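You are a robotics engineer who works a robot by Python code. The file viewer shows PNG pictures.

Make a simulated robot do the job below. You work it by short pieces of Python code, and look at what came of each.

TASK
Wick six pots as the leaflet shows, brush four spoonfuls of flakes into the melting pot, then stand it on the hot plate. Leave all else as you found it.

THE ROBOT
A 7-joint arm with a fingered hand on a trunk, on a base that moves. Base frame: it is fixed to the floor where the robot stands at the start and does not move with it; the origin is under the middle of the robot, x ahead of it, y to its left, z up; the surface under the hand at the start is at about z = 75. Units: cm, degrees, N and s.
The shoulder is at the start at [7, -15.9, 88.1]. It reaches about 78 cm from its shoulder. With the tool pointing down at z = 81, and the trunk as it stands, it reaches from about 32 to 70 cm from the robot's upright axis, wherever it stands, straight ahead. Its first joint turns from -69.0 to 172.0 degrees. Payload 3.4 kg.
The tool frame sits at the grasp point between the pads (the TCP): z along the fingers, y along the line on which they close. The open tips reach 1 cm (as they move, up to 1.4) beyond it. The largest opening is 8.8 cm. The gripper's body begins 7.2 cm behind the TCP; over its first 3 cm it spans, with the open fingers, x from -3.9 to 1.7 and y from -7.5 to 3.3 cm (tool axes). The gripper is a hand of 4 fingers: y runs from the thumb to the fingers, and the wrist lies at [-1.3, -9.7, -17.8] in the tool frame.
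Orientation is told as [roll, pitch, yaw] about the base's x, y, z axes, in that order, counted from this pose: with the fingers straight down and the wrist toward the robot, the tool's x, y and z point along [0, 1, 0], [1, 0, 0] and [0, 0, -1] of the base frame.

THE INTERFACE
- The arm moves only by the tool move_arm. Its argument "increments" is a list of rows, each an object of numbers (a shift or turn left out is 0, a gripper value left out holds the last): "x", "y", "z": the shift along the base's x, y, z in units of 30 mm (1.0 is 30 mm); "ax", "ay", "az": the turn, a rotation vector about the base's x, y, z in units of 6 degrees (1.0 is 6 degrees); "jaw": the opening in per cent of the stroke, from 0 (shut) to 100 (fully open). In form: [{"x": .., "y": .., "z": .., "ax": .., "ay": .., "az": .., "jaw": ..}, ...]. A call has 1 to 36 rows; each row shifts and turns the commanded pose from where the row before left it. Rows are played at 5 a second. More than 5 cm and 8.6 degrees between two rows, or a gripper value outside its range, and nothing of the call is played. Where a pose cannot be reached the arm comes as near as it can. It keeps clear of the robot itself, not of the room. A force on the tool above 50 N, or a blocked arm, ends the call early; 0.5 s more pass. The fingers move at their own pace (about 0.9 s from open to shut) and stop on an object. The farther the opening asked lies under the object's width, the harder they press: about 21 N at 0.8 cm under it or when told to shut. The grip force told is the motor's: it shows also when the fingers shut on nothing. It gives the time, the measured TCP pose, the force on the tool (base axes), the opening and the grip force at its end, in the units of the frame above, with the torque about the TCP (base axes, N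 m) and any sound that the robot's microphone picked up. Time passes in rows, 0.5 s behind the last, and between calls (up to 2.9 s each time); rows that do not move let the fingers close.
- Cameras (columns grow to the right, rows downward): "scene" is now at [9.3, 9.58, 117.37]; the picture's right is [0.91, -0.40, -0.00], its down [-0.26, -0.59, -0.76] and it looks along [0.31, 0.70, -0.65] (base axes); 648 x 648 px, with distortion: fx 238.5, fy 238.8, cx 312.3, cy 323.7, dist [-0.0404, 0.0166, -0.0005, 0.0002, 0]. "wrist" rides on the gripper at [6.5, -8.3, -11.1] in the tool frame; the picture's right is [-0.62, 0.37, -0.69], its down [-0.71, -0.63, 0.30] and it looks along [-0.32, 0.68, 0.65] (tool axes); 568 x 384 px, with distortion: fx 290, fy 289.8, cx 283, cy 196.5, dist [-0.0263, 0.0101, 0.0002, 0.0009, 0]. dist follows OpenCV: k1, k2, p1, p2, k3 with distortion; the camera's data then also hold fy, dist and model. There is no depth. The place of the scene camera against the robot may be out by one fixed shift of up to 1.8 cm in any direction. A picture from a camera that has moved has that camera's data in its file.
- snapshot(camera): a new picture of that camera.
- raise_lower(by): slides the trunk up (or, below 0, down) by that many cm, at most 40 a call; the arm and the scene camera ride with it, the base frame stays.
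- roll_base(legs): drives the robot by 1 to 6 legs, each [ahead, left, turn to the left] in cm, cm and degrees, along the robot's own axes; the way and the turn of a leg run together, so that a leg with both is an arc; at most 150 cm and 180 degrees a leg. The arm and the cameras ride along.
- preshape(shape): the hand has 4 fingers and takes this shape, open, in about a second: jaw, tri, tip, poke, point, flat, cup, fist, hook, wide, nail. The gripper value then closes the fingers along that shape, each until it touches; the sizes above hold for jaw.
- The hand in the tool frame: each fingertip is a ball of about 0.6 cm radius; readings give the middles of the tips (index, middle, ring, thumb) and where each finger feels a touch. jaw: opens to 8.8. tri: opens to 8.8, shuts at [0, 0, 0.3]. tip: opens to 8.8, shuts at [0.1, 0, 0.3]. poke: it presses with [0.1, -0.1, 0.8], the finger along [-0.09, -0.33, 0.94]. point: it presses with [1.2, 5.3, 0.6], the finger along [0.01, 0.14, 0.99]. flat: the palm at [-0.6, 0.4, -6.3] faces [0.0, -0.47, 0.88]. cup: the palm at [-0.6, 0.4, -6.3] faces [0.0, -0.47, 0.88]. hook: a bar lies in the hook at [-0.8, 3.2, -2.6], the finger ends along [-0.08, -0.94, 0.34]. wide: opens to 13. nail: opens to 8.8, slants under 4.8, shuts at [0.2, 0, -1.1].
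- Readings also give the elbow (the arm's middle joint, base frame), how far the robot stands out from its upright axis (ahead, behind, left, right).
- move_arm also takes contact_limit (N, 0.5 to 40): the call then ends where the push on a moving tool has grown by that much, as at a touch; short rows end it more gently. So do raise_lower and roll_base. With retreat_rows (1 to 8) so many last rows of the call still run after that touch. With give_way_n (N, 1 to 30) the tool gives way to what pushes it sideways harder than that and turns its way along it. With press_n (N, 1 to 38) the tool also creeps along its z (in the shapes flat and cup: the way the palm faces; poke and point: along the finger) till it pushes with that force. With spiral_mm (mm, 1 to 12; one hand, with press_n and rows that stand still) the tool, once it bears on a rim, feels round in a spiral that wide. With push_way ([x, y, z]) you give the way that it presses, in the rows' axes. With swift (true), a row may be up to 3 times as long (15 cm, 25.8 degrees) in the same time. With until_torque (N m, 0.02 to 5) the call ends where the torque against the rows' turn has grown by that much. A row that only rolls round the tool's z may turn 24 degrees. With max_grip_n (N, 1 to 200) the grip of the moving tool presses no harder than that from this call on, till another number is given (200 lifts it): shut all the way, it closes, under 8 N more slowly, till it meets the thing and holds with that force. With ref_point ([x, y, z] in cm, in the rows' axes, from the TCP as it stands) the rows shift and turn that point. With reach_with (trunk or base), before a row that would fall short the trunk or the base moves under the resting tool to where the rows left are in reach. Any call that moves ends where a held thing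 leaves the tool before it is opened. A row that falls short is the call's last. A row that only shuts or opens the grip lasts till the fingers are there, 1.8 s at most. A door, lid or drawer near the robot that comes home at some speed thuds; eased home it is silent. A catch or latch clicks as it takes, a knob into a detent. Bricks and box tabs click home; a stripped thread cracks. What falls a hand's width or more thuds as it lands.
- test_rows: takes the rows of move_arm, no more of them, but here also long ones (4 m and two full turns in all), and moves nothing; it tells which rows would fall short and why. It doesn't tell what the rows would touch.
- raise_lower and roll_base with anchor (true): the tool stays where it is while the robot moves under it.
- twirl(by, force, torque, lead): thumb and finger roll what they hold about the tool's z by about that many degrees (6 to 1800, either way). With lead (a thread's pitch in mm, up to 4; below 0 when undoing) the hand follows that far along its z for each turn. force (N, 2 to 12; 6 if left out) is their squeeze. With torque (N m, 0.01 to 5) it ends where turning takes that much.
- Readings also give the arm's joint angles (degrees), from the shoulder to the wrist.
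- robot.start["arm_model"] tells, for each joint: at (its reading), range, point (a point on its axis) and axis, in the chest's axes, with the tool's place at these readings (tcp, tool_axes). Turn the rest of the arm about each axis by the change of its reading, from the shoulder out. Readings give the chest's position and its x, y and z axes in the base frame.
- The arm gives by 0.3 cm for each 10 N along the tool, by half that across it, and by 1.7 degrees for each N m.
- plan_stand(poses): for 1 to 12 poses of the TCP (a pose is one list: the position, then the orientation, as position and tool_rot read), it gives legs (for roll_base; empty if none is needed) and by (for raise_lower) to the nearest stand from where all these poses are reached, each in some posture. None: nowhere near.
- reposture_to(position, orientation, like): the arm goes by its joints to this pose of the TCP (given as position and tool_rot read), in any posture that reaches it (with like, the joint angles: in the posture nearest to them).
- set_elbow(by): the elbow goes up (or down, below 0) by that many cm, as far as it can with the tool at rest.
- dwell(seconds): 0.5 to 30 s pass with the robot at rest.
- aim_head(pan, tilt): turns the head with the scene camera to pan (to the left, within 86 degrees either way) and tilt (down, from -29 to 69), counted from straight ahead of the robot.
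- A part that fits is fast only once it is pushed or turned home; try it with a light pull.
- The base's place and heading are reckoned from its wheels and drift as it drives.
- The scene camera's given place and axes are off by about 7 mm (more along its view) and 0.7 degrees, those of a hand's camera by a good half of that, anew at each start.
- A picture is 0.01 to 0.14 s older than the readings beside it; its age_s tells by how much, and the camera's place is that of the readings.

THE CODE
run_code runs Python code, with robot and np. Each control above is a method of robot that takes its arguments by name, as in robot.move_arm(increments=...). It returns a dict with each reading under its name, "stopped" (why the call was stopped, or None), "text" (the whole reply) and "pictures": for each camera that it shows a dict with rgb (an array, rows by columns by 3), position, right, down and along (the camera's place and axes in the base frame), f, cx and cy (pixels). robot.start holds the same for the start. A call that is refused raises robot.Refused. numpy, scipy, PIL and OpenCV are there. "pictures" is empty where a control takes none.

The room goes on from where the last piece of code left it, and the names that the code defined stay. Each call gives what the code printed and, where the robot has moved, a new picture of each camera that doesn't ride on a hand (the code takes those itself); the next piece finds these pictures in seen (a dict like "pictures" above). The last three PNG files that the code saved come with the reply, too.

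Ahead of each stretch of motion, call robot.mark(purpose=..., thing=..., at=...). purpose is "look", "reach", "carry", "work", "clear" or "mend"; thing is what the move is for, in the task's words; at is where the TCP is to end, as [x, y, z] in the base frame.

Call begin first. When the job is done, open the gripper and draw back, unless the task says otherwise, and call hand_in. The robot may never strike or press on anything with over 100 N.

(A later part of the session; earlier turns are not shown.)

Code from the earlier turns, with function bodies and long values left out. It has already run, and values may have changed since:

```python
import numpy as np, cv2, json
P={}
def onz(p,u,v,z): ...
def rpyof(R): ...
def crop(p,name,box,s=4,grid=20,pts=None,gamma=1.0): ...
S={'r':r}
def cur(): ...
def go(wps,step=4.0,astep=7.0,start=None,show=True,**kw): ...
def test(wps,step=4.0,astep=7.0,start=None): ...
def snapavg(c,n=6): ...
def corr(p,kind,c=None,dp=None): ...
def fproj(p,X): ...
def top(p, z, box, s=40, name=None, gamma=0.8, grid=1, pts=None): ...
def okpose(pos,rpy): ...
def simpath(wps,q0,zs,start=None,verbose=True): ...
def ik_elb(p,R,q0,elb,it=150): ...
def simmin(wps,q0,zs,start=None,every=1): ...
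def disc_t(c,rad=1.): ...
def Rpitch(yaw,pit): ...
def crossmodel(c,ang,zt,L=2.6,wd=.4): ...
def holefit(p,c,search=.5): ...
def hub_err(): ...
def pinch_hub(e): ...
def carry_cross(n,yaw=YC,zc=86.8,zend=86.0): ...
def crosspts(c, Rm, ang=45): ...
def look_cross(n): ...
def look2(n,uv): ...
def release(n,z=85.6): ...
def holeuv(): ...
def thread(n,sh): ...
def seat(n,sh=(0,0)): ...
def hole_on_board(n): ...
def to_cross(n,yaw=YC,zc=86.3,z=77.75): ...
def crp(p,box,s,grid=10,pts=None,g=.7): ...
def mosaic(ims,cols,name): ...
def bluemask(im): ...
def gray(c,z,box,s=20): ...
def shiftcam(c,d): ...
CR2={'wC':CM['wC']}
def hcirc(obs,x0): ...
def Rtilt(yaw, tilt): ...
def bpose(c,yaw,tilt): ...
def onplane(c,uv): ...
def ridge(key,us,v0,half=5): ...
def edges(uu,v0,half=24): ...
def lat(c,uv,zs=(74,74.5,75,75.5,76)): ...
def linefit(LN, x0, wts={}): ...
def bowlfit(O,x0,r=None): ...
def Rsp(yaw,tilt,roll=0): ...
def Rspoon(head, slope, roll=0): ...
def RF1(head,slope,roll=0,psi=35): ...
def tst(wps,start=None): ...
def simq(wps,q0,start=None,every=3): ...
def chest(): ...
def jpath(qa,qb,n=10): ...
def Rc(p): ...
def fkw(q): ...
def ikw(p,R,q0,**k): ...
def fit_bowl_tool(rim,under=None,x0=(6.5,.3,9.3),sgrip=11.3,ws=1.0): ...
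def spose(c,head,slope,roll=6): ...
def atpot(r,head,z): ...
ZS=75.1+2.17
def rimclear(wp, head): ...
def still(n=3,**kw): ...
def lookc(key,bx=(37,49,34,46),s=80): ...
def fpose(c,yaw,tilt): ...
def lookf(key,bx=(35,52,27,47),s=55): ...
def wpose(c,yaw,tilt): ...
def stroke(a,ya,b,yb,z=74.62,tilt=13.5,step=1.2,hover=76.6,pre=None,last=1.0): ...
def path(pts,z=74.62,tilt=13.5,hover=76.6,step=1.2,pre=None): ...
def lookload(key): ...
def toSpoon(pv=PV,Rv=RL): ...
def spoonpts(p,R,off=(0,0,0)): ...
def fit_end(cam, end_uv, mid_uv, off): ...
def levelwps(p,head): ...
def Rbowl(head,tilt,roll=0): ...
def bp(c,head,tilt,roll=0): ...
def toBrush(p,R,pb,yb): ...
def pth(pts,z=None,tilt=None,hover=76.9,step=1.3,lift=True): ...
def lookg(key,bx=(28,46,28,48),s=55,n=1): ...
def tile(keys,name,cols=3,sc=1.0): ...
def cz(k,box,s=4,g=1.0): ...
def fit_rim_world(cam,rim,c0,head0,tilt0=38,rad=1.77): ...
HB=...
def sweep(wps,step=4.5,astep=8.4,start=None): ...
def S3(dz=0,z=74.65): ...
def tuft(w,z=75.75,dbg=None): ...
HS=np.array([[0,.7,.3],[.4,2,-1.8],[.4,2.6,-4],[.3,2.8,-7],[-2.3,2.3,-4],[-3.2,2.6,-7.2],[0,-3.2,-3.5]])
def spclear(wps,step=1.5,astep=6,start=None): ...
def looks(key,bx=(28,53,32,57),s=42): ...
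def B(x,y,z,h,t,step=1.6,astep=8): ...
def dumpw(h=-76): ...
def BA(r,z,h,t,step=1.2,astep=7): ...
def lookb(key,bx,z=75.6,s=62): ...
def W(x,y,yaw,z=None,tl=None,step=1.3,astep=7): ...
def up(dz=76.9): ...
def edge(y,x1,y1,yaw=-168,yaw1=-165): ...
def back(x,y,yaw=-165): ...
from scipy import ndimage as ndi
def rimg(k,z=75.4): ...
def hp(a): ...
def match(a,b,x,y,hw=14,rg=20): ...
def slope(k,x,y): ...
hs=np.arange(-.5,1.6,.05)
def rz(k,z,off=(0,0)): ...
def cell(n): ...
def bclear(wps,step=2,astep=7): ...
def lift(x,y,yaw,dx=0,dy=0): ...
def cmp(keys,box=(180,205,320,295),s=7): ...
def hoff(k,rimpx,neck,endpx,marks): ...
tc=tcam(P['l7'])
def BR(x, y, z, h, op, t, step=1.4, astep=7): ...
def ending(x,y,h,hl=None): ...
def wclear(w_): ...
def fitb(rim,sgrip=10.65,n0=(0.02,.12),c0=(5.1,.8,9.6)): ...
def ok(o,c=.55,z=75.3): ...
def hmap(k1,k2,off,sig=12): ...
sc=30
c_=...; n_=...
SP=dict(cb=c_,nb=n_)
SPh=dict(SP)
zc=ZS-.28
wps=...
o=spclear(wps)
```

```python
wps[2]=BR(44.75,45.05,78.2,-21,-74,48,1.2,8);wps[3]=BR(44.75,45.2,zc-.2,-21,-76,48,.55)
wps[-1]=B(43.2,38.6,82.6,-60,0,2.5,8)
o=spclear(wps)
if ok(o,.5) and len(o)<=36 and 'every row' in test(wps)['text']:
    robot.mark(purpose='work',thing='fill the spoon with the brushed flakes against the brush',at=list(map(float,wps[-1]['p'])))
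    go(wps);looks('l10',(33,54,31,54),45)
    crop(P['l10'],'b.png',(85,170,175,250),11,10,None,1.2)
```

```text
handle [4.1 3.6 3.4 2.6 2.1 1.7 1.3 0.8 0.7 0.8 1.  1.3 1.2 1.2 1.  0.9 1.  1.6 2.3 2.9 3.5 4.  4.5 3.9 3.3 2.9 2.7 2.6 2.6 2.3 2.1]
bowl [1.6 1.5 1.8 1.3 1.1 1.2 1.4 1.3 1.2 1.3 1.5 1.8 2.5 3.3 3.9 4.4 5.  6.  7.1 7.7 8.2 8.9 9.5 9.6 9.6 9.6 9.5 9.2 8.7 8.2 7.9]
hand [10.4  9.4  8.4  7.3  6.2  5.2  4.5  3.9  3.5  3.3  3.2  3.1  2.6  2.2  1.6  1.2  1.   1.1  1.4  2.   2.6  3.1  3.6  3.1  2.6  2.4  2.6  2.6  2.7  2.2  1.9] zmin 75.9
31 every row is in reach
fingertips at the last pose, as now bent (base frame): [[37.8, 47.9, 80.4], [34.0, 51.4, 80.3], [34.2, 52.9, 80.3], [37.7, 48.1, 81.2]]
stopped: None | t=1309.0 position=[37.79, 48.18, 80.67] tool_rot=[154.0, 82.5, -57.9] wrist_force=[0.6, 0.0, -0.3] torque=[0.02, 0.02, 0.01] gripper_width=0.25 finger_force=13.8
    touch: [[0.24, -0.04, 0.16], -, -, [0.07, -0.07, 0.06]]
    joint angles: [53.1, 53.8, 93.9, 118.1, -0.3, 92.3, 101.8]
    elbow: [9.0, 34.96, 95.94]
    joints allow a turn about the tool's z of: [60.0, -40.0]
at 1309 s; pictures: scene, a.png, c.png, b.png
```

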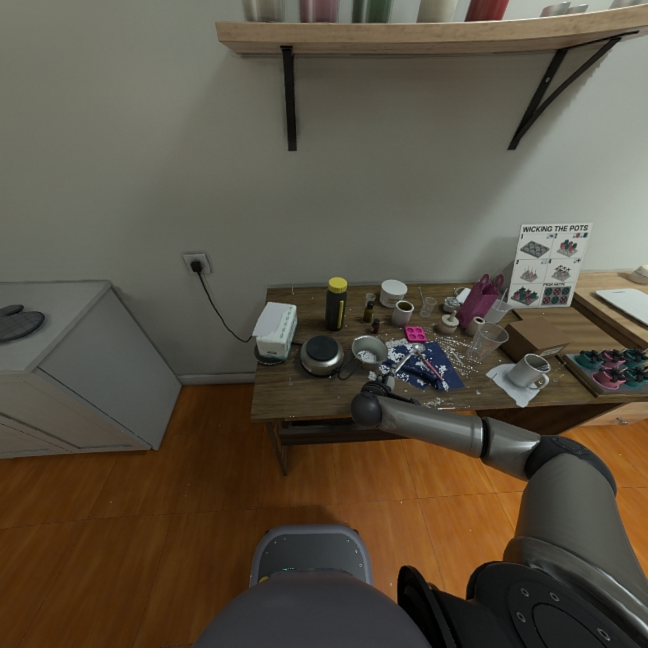

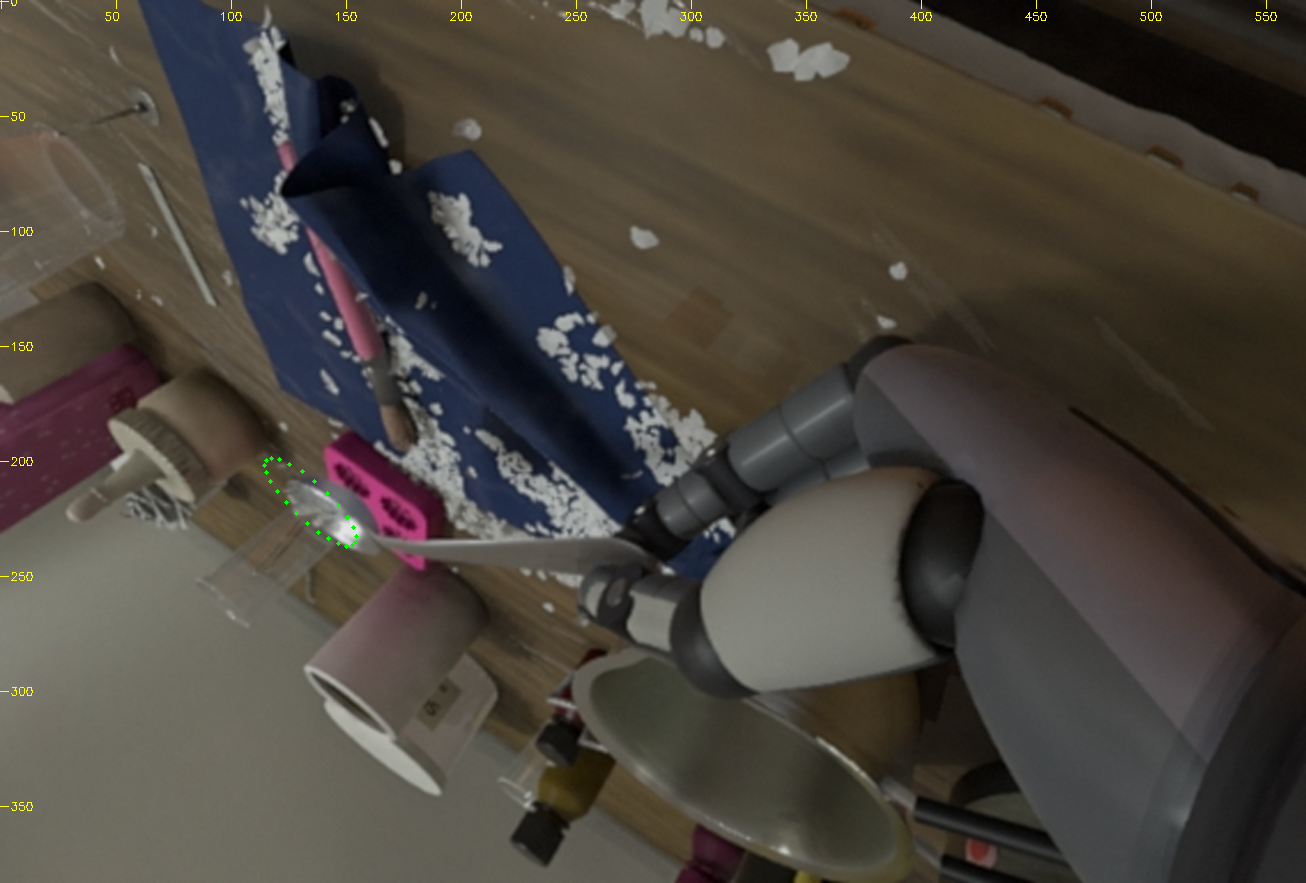

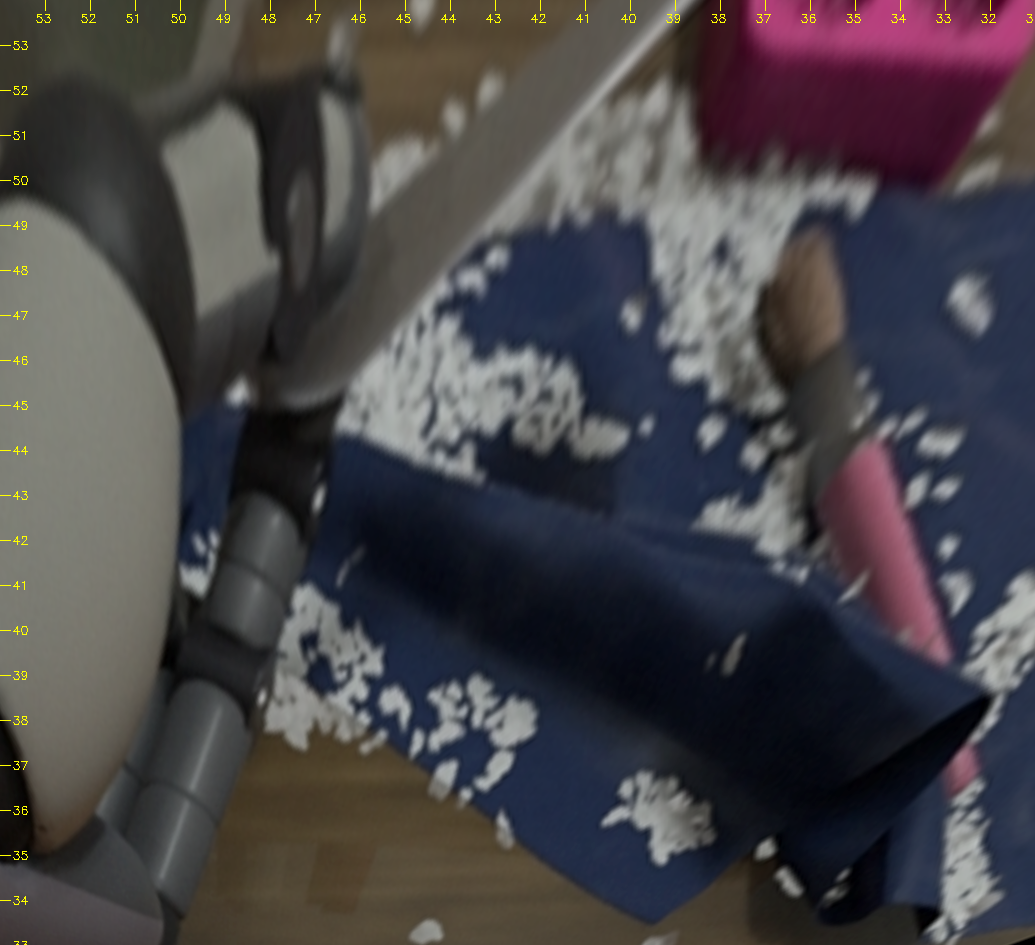

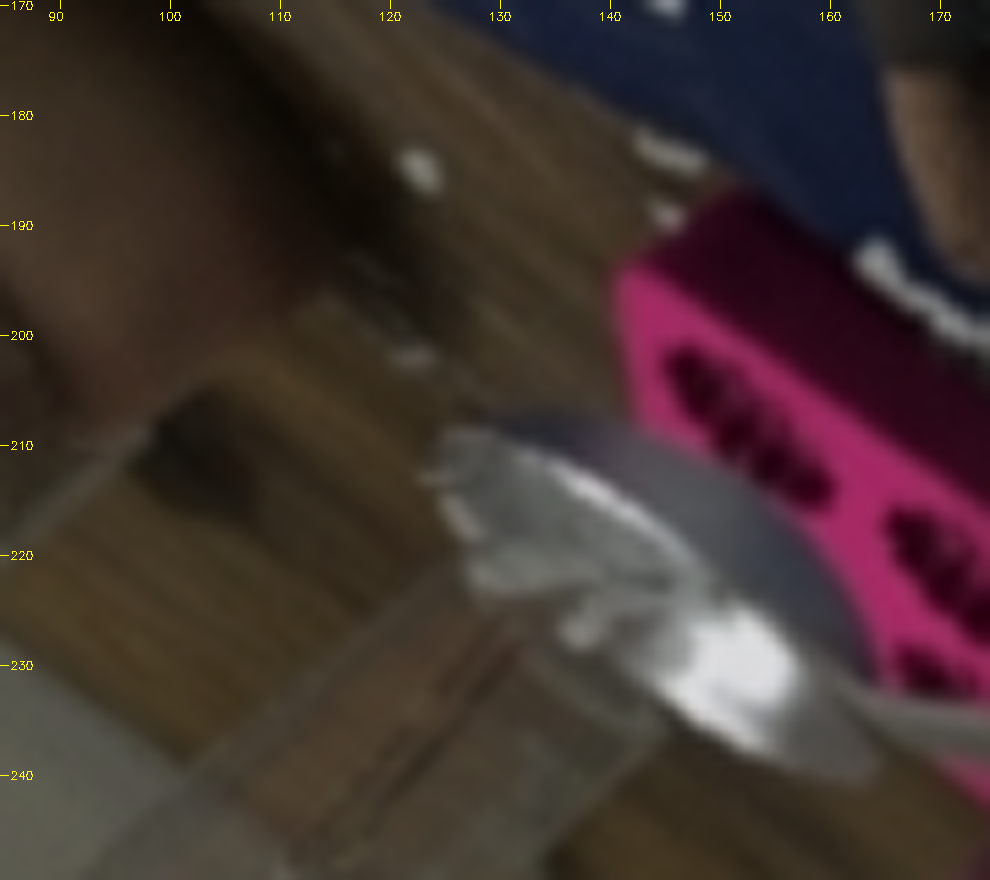

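```python
c_,n_=fitb([(124.3,210.5),(126.5,208.5),(132,210.3),(140,215),(148,221),(156,228),(162.5,234.5),(164.7,239),(161,241),(153,238),(144,231.5),(133,222),(126,214.5)],c0=(4.4,.8,10))
SP=dict(cb=c_,nb=n_);p,R=cur();print(p+R@c_,R@n_)
wps=[dict(p=list(p+[-.5,-.3,2.0]),R=R,step=1.5,astep=6),B(42.4,40.0,85.2,-61,2,2.0,5),B(42.4,44.5,87.6,-66,3,2.4,6),B(43.6,50.5,87.2,-70,7,2.2,6),B(44.6,53.6,86.2,-72,17,1.6,7),B(44.8,54.2,83.4,-72,40,1.5,8),B(44.8,54.4,81.3,-72,65,1.5,8.4),B(44.8,54.5,80.8,-72,90,1.5,8.4)]
o=spclear(wps)
SP=SPh;o2=spclear(wps);SP=dict(cb=c_,nb=n_)
if ok(o) and ok(o2) and n_[1]<-.95 and 'every row' in test(wps)['text']:
    robot.mark(purpose='carry',thing='make-up spoonful of flakes into the melting pot',at=list(map(float,wps[-1]['p'])))
    r=go(wps)
    w=snapavg('wrist',3);P['d10']=w;CR2['d10']=corr(w,'w');print(CR2['d10']['position'])
    crop(w,'b.png',(0,110,280,290),4.5,10,fproj(tc,spoonpts([0,0,0],np.eye(3))[:24]),1.0)
    s=snapavg('scene',1);P['d10s']=s;CR2['d10s']=corr(s,'s')
    top(CR2['d10s'],75.3,(22,54,24,66),28,'a.png',.8)
```

```text
centre [ 4.23  0.99 10.02] normal [-0.03 -0.98  0.19] rms 0.20090019697212597
[44.08 39.26 81.1 ] [0.11 0.04 0.99]
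handle [2.5 3.3 3.3 3.4 3.7 4.4 5.2 5.1 5.1 5.2 5.1 5.1 5.1 4.9 4.4 3.8 3.2 2.9 2.6 2.4 2.5 2.6 2.7 2.9]
bowl [7.4 7.8 7.5 7.2 6.3 5.6 5.2 4.4 3.9 3.8 4.1 4.3 4.8 4.6 3.9 3.1 2.3 2.  1.7 1.3 1.3 1.3 1.2 1.1]
hand [ 2.   2.6  2.5  2.6  1.   0.3  1.6  1.   1.2  1.7  2.3  3.4  4.5  5.8  6.4  7.1  7.7  8.2  8.5  8.7  8.9  9.1  9.5 10.1] zmin 77.3
handle [2.5 3.3 3.3 3.5 3.8 4.5 5.2 5.1 5.1 5.2 5.2 5.2 5.1 5.  4.5 3.9 3.3 3.  2.7 2.5 2.6 2.7 2.9 3. ]
bowl [8.1 8.5 8.1 7.8 6.8 6.1 5.7 4.8 4.1 3.9 4.  4.2 4.3 4.4 3.8 3.1 2.4 2.1 1.8 1.5 1.5 1.4 1.4 1.3]
hand [ 2.   2.6  2.5  2.6  1.   0.3  1.6  1.   1.2  1.7  2.3  3.4  4.5  5.8  6.4  7.1  7.7  8.2  8.5  8.7  8.9  9.1  9.5 10.1] zmin 77.3
at 1309 s; pictures: none, as the robot has not moved
```

```python
wps[1]=B(42.2,39.4,86.0,-60,4,2.0,5);wps[2]=B(42.4,44.3,88.0,-66,4,2.4,6);wps[3]=B(43.6,50.5,87.4,-70,8,2.2,6)
o=spclear(wps)
if ok(o) and 'every row' in test(wps)['text']:
    robot.mark(purpose='carry',thing='make-up spoonful of flakes into the melting pot',at=list(map(float,wps[-1]['p'])))
    r=go(wps)
    w=snapavg('wrist',3);P['d10']=w;CR2['d10']=corr(w,'w');print(CR2['d10']['position'])
    crop(w,'b.png',(0,110,280,290),4.5,10,fproj(tc,spoonpts([0,0,0],np.eye(3))[:24]),1.0)
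    s=snapavg('scene',1);P['d10s']=s;CR2['d10s']=corr(s,'s')
    top(CR2['d10s'],75.3,(22,54,24,66),28,'a.png',.8)
```

```text
handle [2.5 3.3 3.9 4.7 4.7 5.1 5.7 5.6 5.5 5.6 5.5 5.3 5.2 4.9 4.4 3.8 3.2 2.9 2.6 2.4 2.5 2.6 2.7 2.9]
bowl [7.4 7.8 7.9 8.1 7.  6.2 5.6 4.8 4.2 4.  4.3 4.4 4.8 4.6 3.9 3.1 2.3 2.  1.7 1.3 1.3 1.3 1.2 1.1]
hand [ 2.   2.6  3.1  3.4  1.9  1.3  2.2  1.7  1.8  2.2  2.7  3.6  4.7  5.8  6.4  7.1  7.7  8.2  8.5  8.7  8.9  9.1  9.5 10.1] zmin 77.3
24 every row is in reach
fingertips at the last pose, as now bent (base frame): [[44.0, 56.7, 91.4], [42.7, 56.9, 96.4], [43.8, 57.1, 97.6], [44.3, 56.0, 91.7]]
stopped: None | t=1318.6 position=[44.04, 56.5, 91.73] tool_rot=[-23.3, 9.4, 101.7] wrist_force=[0.1, 0.3, -0.7] torque=[0.0, -0.01, -0.01] gripper_width=0.23 finger_force=13.8
    touch: [[0.24, 0.0, 0.31], -, -, [0.08, -0.15, 0.11]]
    joint angles: [71.0, 47.1, 124.0, 85.1, 95.2, 79.9, 100.9]
    elbow: [13.91, 36.89, 101.53]
    joints allow a turn about the tool's z of: [60.0, -360.0]
[ 35.32  47.71 100.52]
at 1320 s; pictures: scene, b.png, a.png
```

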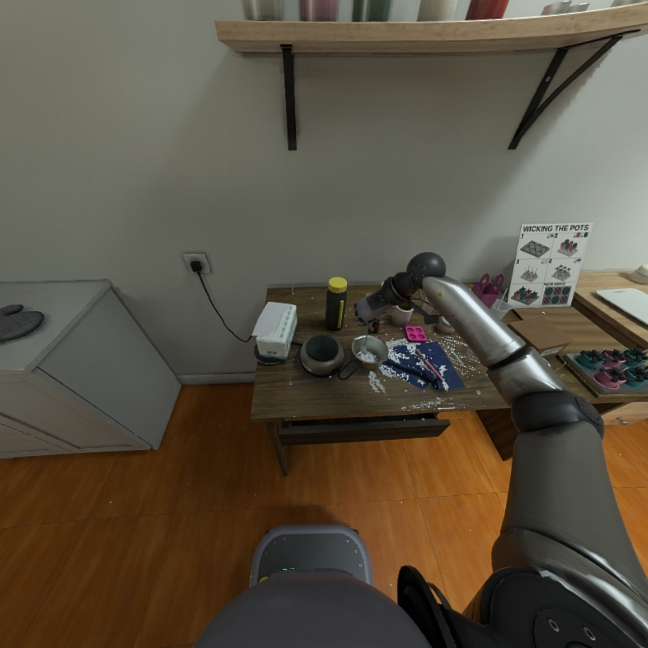

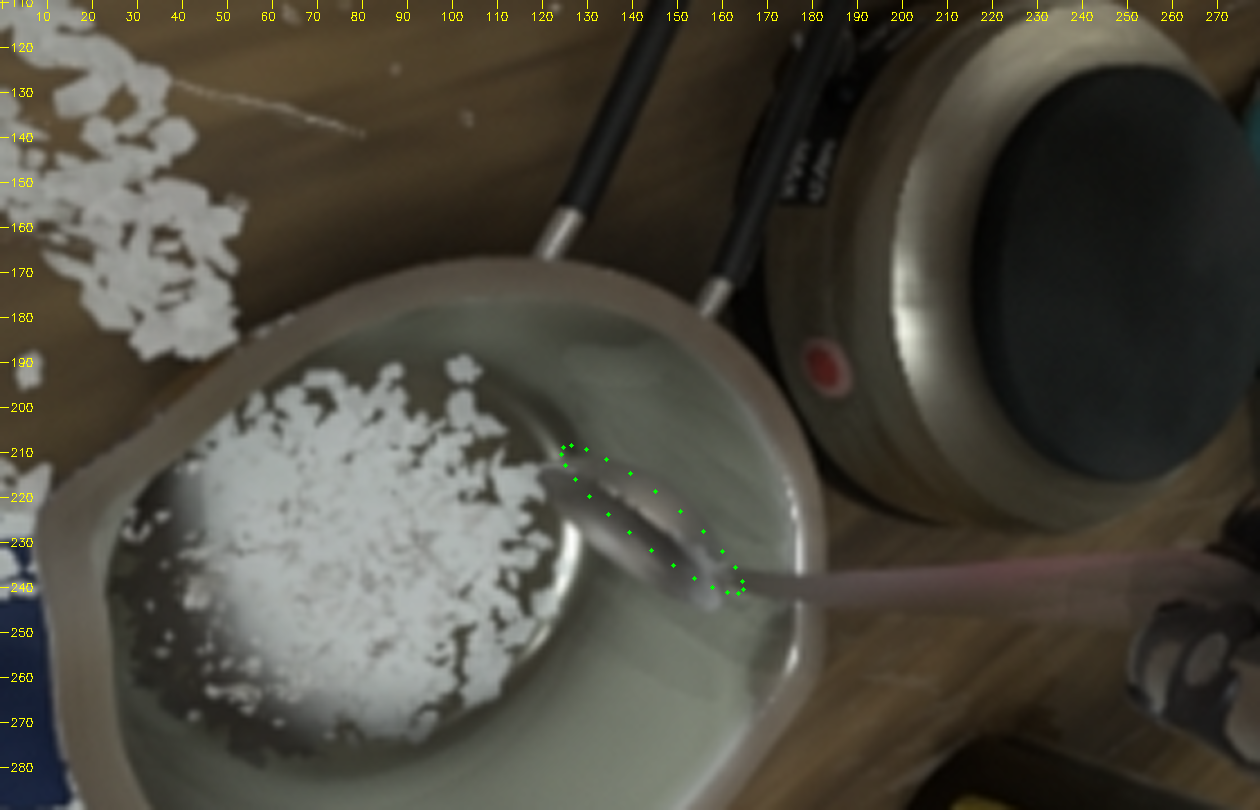

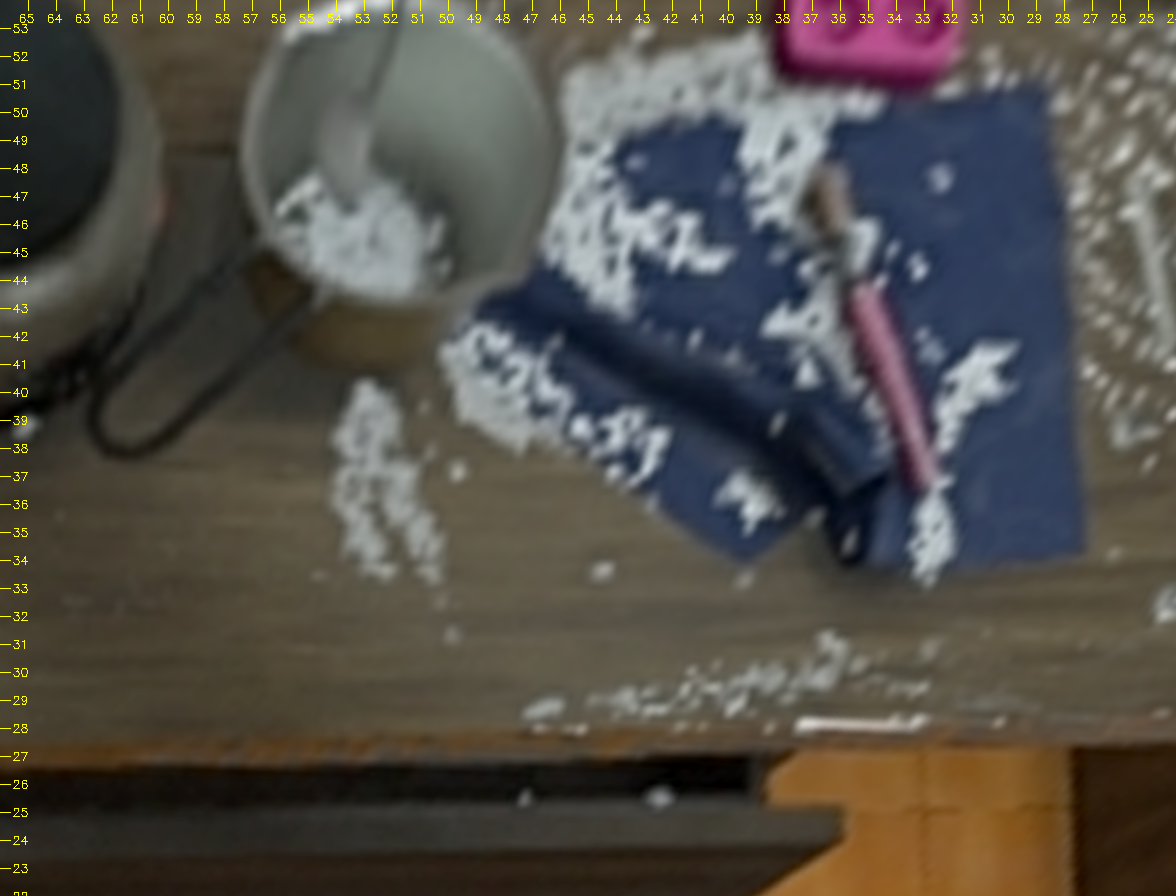

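```python
SP=dict(cb=np.array([4.3,.8,10.0]),nb=np.array([-.03,-1,.17]))
for h in (-66,-60,-55):
    bx={-66:(31.6,53.6),-60:(32.0,53.8),-55:(32.4,54)}[h]
    wps=[B(44.8,54,85,-70,82,2,8),B(38.5,52,85.2,h,58,2.4,8),B(bx[0]+.8,bx[1]-.3,82.5,h,34,2.4,8),B(*bx,79.0,h,16,1.6,7),B(*bx,77.7,h,10,.8,5),B(*bx,77.0,h,8,.4,4)]
    t=test(wps)
    if 'every row' in t['text']: break
o=spclear(wps);print(h,wps[-1]['p'],rpyof(wps[-1]['R']))
print((np.array(wps[-1]['p'])+HS@wps[-1]['R'].T).round(1));print((np.array(wps[-1]['p'])+HB@wps[-1]['R'].T).round(1))
```

```text
23 every row is in reach
fingertips at the last pose, as now bent (base frame): [[27.1, 63.5, 76.3], [24.0, 67.6, 76.5], [24.5, 69.1, 76.8], [27.2, 63.7, 77.0]]
handle [4.5 6.2 5.7 5.1 4.9 5.2 5.  4.9 4.9 5.1 5.2 4.7 4.3 4.2 4.3 4.7 4.8 5.  5.3 5.6 5.7 5.9 6.1]
bowl [2.1 3.7 3.2 2.5 2.1 2.4 2.3 2.7 3.5 4.1 4.6 4.7 4.8 5.1 5.3 5.6 5.8 5.9 6.1 6.3 6.4 6.6 6.7]
hand [11.9 13.7 13.  12.4 11.8 11.2  9.9  8.6  7.6  7.   6.9  6.1  5.7  5.5  5.6  6.   6.1  6.3  6.6  6.8  7.   7.2  7.4] zmin 72.6
-66 [np.float64(27.113030741316802), np.float64(63.71387427788778), np.float64(76.50683018876674)] [-115.16   84.65   21.64]
[[27.4 63.5 75.8]
 [25.7 64.7 74.4]
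 [24.2 66.3 73.7]
 [22.1 68.4 73.4]
 [26.  68.2 74.3]
 [24.3 71.1 73.9]
 [24.3 66.  79.6]]
[[27.6 63.4 74.9]
 [27.3 63.3 78.1]
 [24.6 65.9 72. ]
 [26.2 69.2 73.6]
 [23.8 66.3 80.7]
 [24.8 71.6 73.3]
 [21.  67.5 72.8]
 [23.9 71.2 84. ]
 [20.1 67.2 83.5]
 [13.9 66.3 83.8]
 [14.2 76.5 85.6]]
at 1323 s; pictures: scene
```

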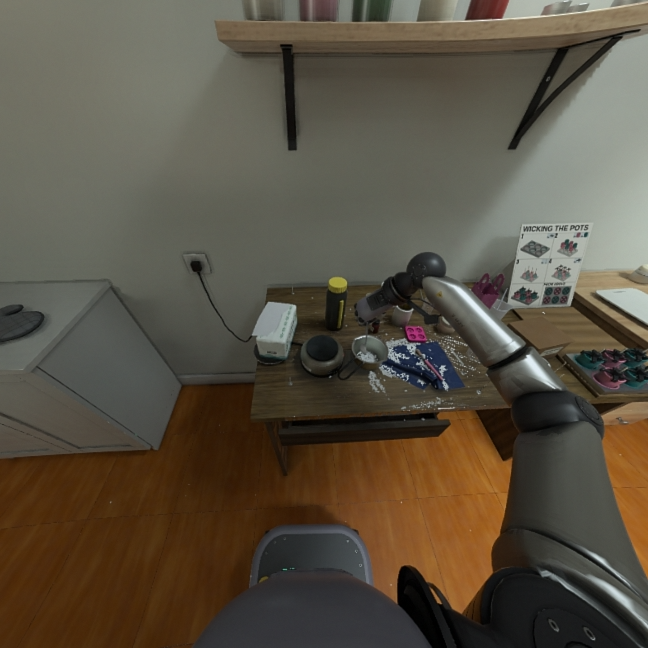

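```python
h=-64;bx=(31.8,53.7)
wps=[B(44.8,54,85,-70,82,2,8),B(38.5,52,85.2,h,58,2.4,8),B(bx[0]+.8,bx[1]-.3,82.5,h,36,2.4,8),B(*bx,79.0,h,21,1.6,7),B(*bx,77.7,h,16,.8,5),B(*bx,77.0,h,14,.4,4)]
o=spclear(wps);print(wps[-1]['p']);print((np.array(wps[-1]['p'])+HS@wps[-1]['R'].T).round(1))
if ok(o,.6,73.8):
    robot.mark(purpose='carry',thing='spoon (back to its place)',at=list(map(float,wps[-1]['p'])))
    go(wps)
    w=snapavg('wrist',1);P['t1']=w;CR2['t1']=corr(w,'w')
    crop(w,'a.png',(0,0,568,384),2.3,50,fproj(tc,spoonpts([0,0,0],np.eye(3))[:24]),.9)
    crop(seen['scene'],'b.png',(300,340,440,450),8,10,None,.8)
```

```text
handle [4.5 6.2 5.7 5.1 4.9 5.2 5.  4.9 4.9 5.1 5.2 4.8 4.4 4.2 4.3 4.5 4.7 4.9 5.2 5.4 5.5 5.7]
bowl [2.1 3.7 3.2 2.5 2.1 2.4 2.4 2.7 3.4 3.9 4.4 4.5 4.6 4.8 5.1 5.4 5.6 5.8 6.1 6.2 6.3 6.5]
hand [11.9 13.7 13.  12.4 11.8 11.2 10.   8.8  7.9  7.3  7.1  6.5  6.   5.7  5.7  5.9  6.   6.2  6.5  6.6  6.8  6.9] zmin 74.5
[np.float64(26.96676756639399), np.float64(63.64297515942364), np.float64(77.66608687257995)]
[[27.2 63.5 77. ]
 [25.4 64.8 75.7]
 [23.8 66.3 75.3]
 [21.6 68.4 75.3]
 [25.6 68.3 75.9]
 [23.8 71.1 75.9]
 [24.2 65.5 81. ]]
stopped: None | t=1328.2 position=[26.91, 63.85, 77.53] tool_rot=[-65.9, 82.4, 72.1] wrist_force=[-0.3, -0.2, -0.3] torque=[-0.02, 0.01, -0.01] gripper_width=0.23 finger_force=13.8
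    touch: [[0.17, 0.04, 0.19], -, -, [0.05, -0.07, 0.11]]
    joint angles: [72.5, 21.0, 66.3, 120.3, 28.7, 114.3, 149.1]
    elbow: [19.69, 48.24, 97.96]
    joints allow a turn about the tool's z of: [70.0, -90.0]
at 1328 s; pictures: scene, a.png, b.png
```

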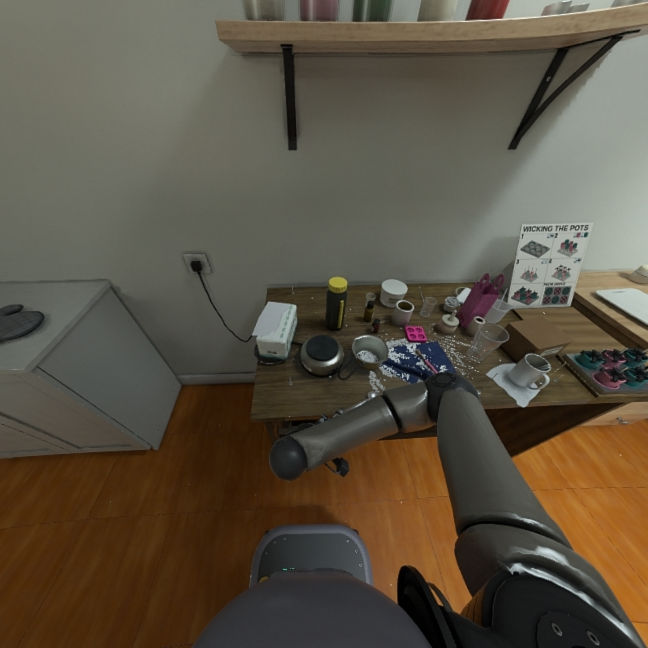

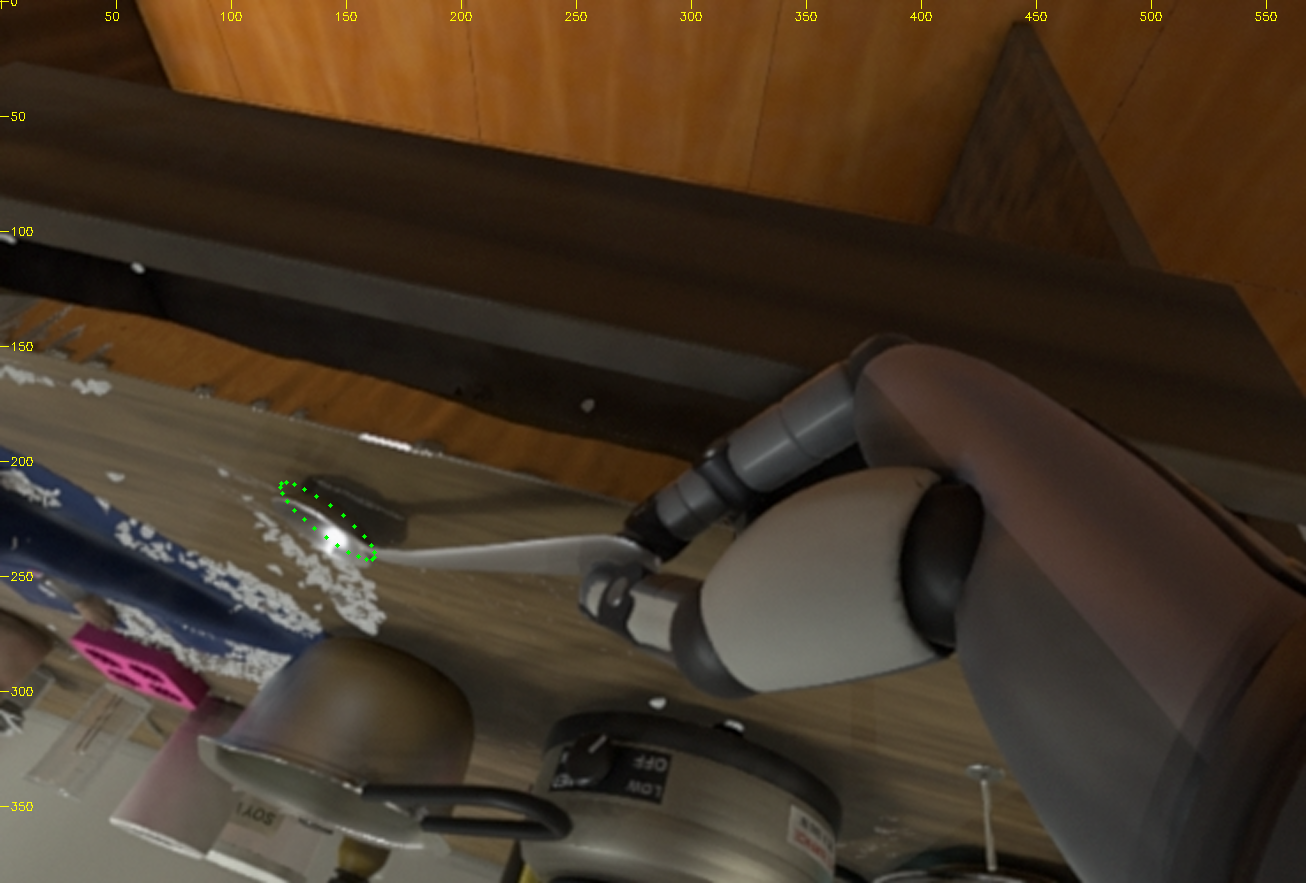

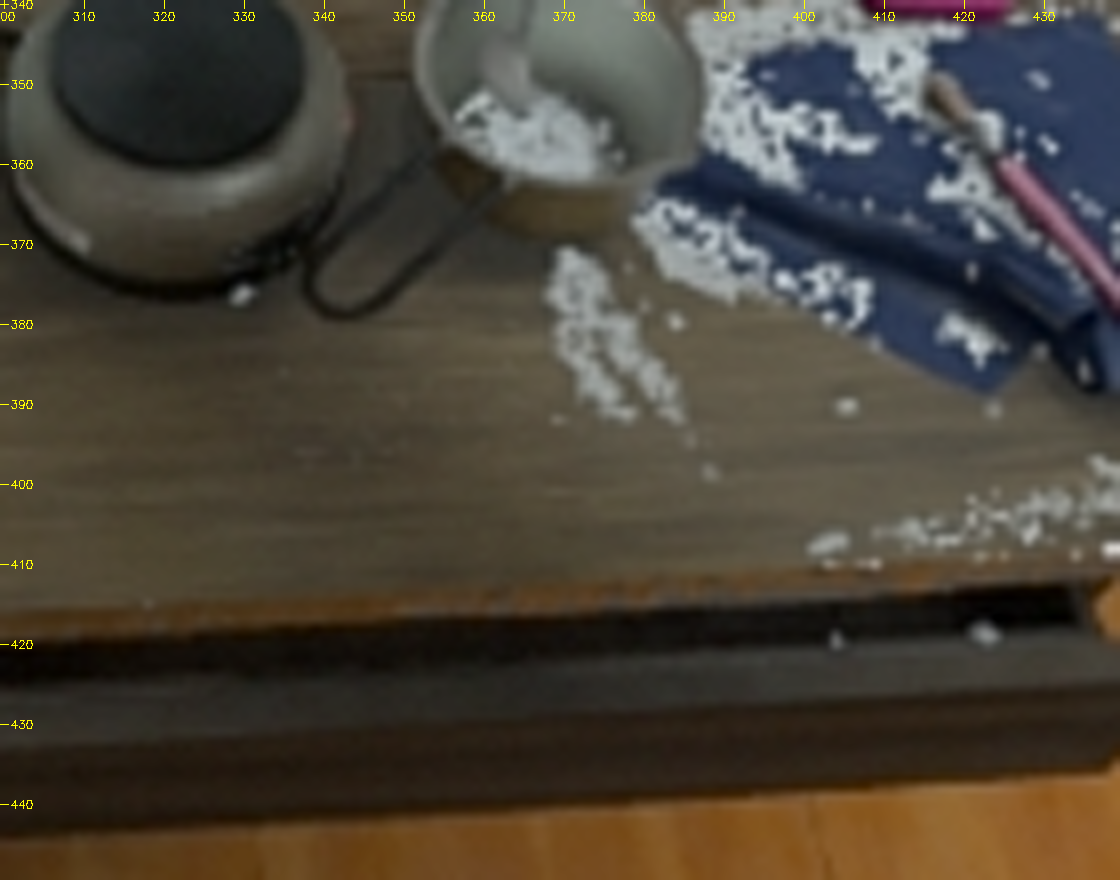

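```python
p,R=cur()
robot.mark(purpose='clear',thing='spoon',at=list(map(float,p-4*R[:,2])))
p1=p+[0,0,-.35]
wps=[dict(p=p1,R=R,jaw=5),dict(p=p1,R=R,jaw=10),dict(p=p1+[-.3,.25,-.3],R=R,jaw=15),dict(p=p1+[-1.6,1.3,-.6],R=R,step=.6,jaw=16),dict(p=p1+[-3.3,2.3,-.3],R=R,step=1.2),dict(p=p1+[-3.8,2.0,3.5],R=R,step=2)]
t=test(wps)
if 'every row' in t['text']:
    go(wps)
    w=snapavg('wrist',1);P['t2']=w;CR2['t2']=corr(w,'w')
    crop(w,'a.png',(0,0,568,384),2.3,50,None,.9)
    top(CR2['t2'],75.4,(24,44,44,68),42,'b.png',.8)
```

```text
10 every row is in reach
fingertips at the last pose, as now bent (base frame): [[23.3, 65.4, 80.5], [20.1, 69.4, 81.3], [20.5, 70.8, 81.7], [23.3, 65.6, 81.1]]
stopped: None | t=1332.3 position=[23.27, 65.75, 80.67] tool_rot=[-65.7, 82.4, 72.4] wrist_force=[-0.8, 0.2, -1.4] torque=[-0.03, -0.05, -0.02] gripper_width=1.27 finger_force=0.1
    joint angles: [84.9, 10.3, 59.4, 126.2, 46.8, 115.0, 165.5]
    elbow: [22.09, 52.97, 103.11]
    joints allow a turn about the tool's z of: [10.0, -80.0]
    heard: thud, thud
at 1333 s; pictures: scene, a.png, b.png
```

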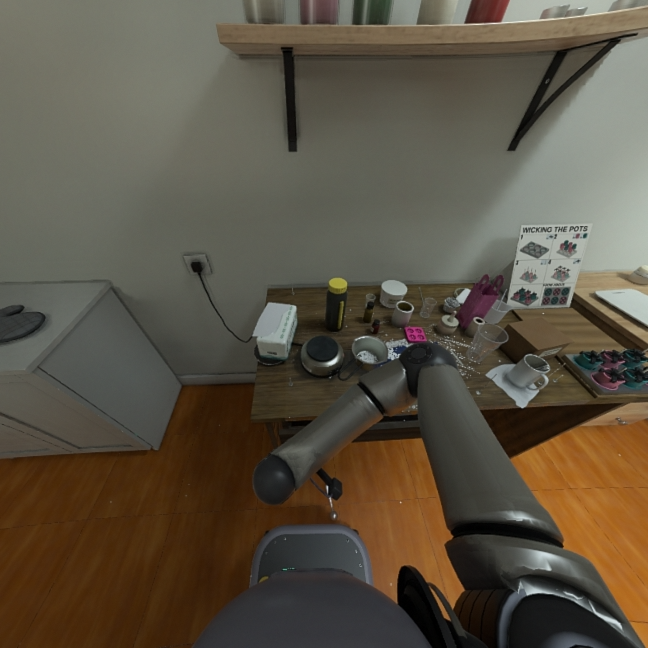

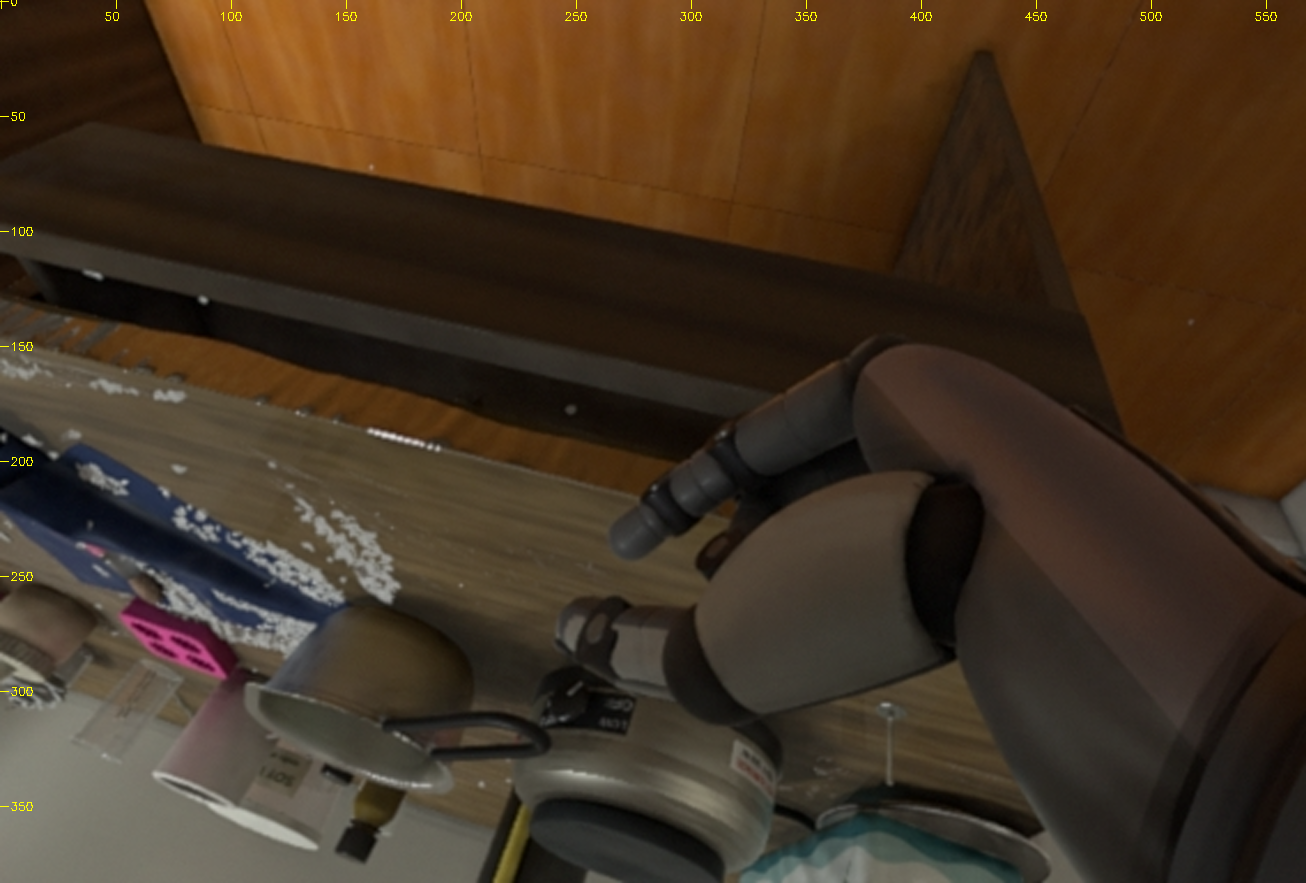

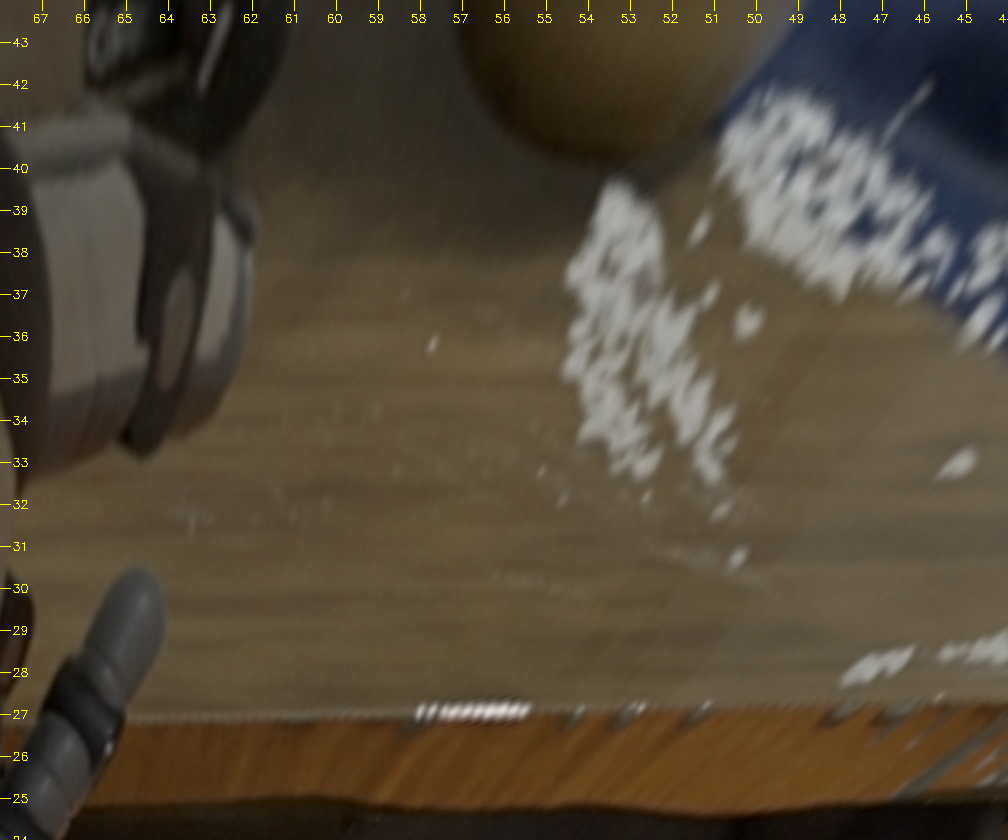

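```python
s=snapavg('scene',3);P['f1s']=s;CR2['f1s']=corr(s,'s')
crop(s,'a.png',(230,400,430,600),6,10,None,.7)
crop(s,'b.png',(300,468,350,528),18,5,None,.7)
print(CR2['f1s']['position'])
for uv in [(311,480),(333,515),(310,525),(280,526),(345,527),(286,473)]: print(uv,np.round(onz(CR2['f1s'],*uv,0.3),1))
print(S['r']['text'])
print(robot.start['arm_model'])
```

```text
[  1.25  71.33 135.06]
(311, 480) [27.9 71.1  0.3]
(333, 515) [14.  61.5  0.3]
(310, 525) [10.8 71.9  0.3]
(280, 526) [10.8 85.   0.3]
(345, 527) [ 9.7 56.6  0.3]
(286, 473) [31.2 83.4  0.3]
t: 1332.3
position: [23.27, 65.75, 80.67]
tool_rot: [-65.7, 82.4, 72.4]
wrist_force: [-0.8, 0.2, -1.4]
torque: [-0.03, -0.05, -0.02]
gripper_width: 1.27
finger_force: 0.1
shape: tip
fingertips: [[0.01, 1.38, 0.36], [-0.69, -0.3, -3.92], [-2.05, -0.62, -4.69], [-0.03, -1.45, 0.25]]
joint angles: [84.9, 10.3, 59.4, 126.2, 46.8, 115.0, 165.5]
elbow: [22.09, 52.97, 103.11]
joints allow a turn about the tool's z of: [10.0, -80.0]
trunk travel left (down, up): [-69.3, 14.7]
robot x, y, heading: [-12.56, 71.94, -1.0]
stands out: [41.6, 25.0, 25.9, 25.9]
chest position: [-12.5, 72.09, 107.15]
chest axes: [[0.9998, -0.0175, -0.0005], [0.0175, 0.9998, 0.0006], [0.0005, -0.0006, 1.0]]
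head pan, tilt: [0.0, 45.1]
heard: thud, thud
{'at': [132.89, -15.92, 83.09, 35.67, 100.22, 89.68, -128.75], 'range': [[-66.0, 170.0], [-23.0, 147.0], [-147.0, 147.0], [2.0, 144.0], [-164.0, 164.0], [-115.0, 115.0], [-172.0, 172.0]], 'point': [[6.94, -9.21, 0.03], [6.94, -15.87, 0.03], [12.85, -13.57, 5.53], [26.3, -5.47, 17.57], [32.46, 0.06, 22.78], [42.46, 15.56, 30.19], [45.78, 15.55, 25.79]], 'axis': [[0.0, -1.0, 0.0001], [0.6811, 0.0, -0.7322], [0.7041, 0.2744, 0.655], [-0.7003, 0.1157, 0.7044], [0.5035, 0.7796, 0.3725], [-0.6223, 0.6263, -0.4696], [0.6022, -0.0002, -0.7984]], 'slides': [False, False, False, False, False, False, False], 'tcp': [52.16, 16.81, 12.41], 'tool_axes': [[0.0005, 1.0, 0.0001], [1.0, -0.0005, 0.0005], [0.0005, 0.0001, -1.0]]}
at 1336 s; pictures: a.png, b.png
```

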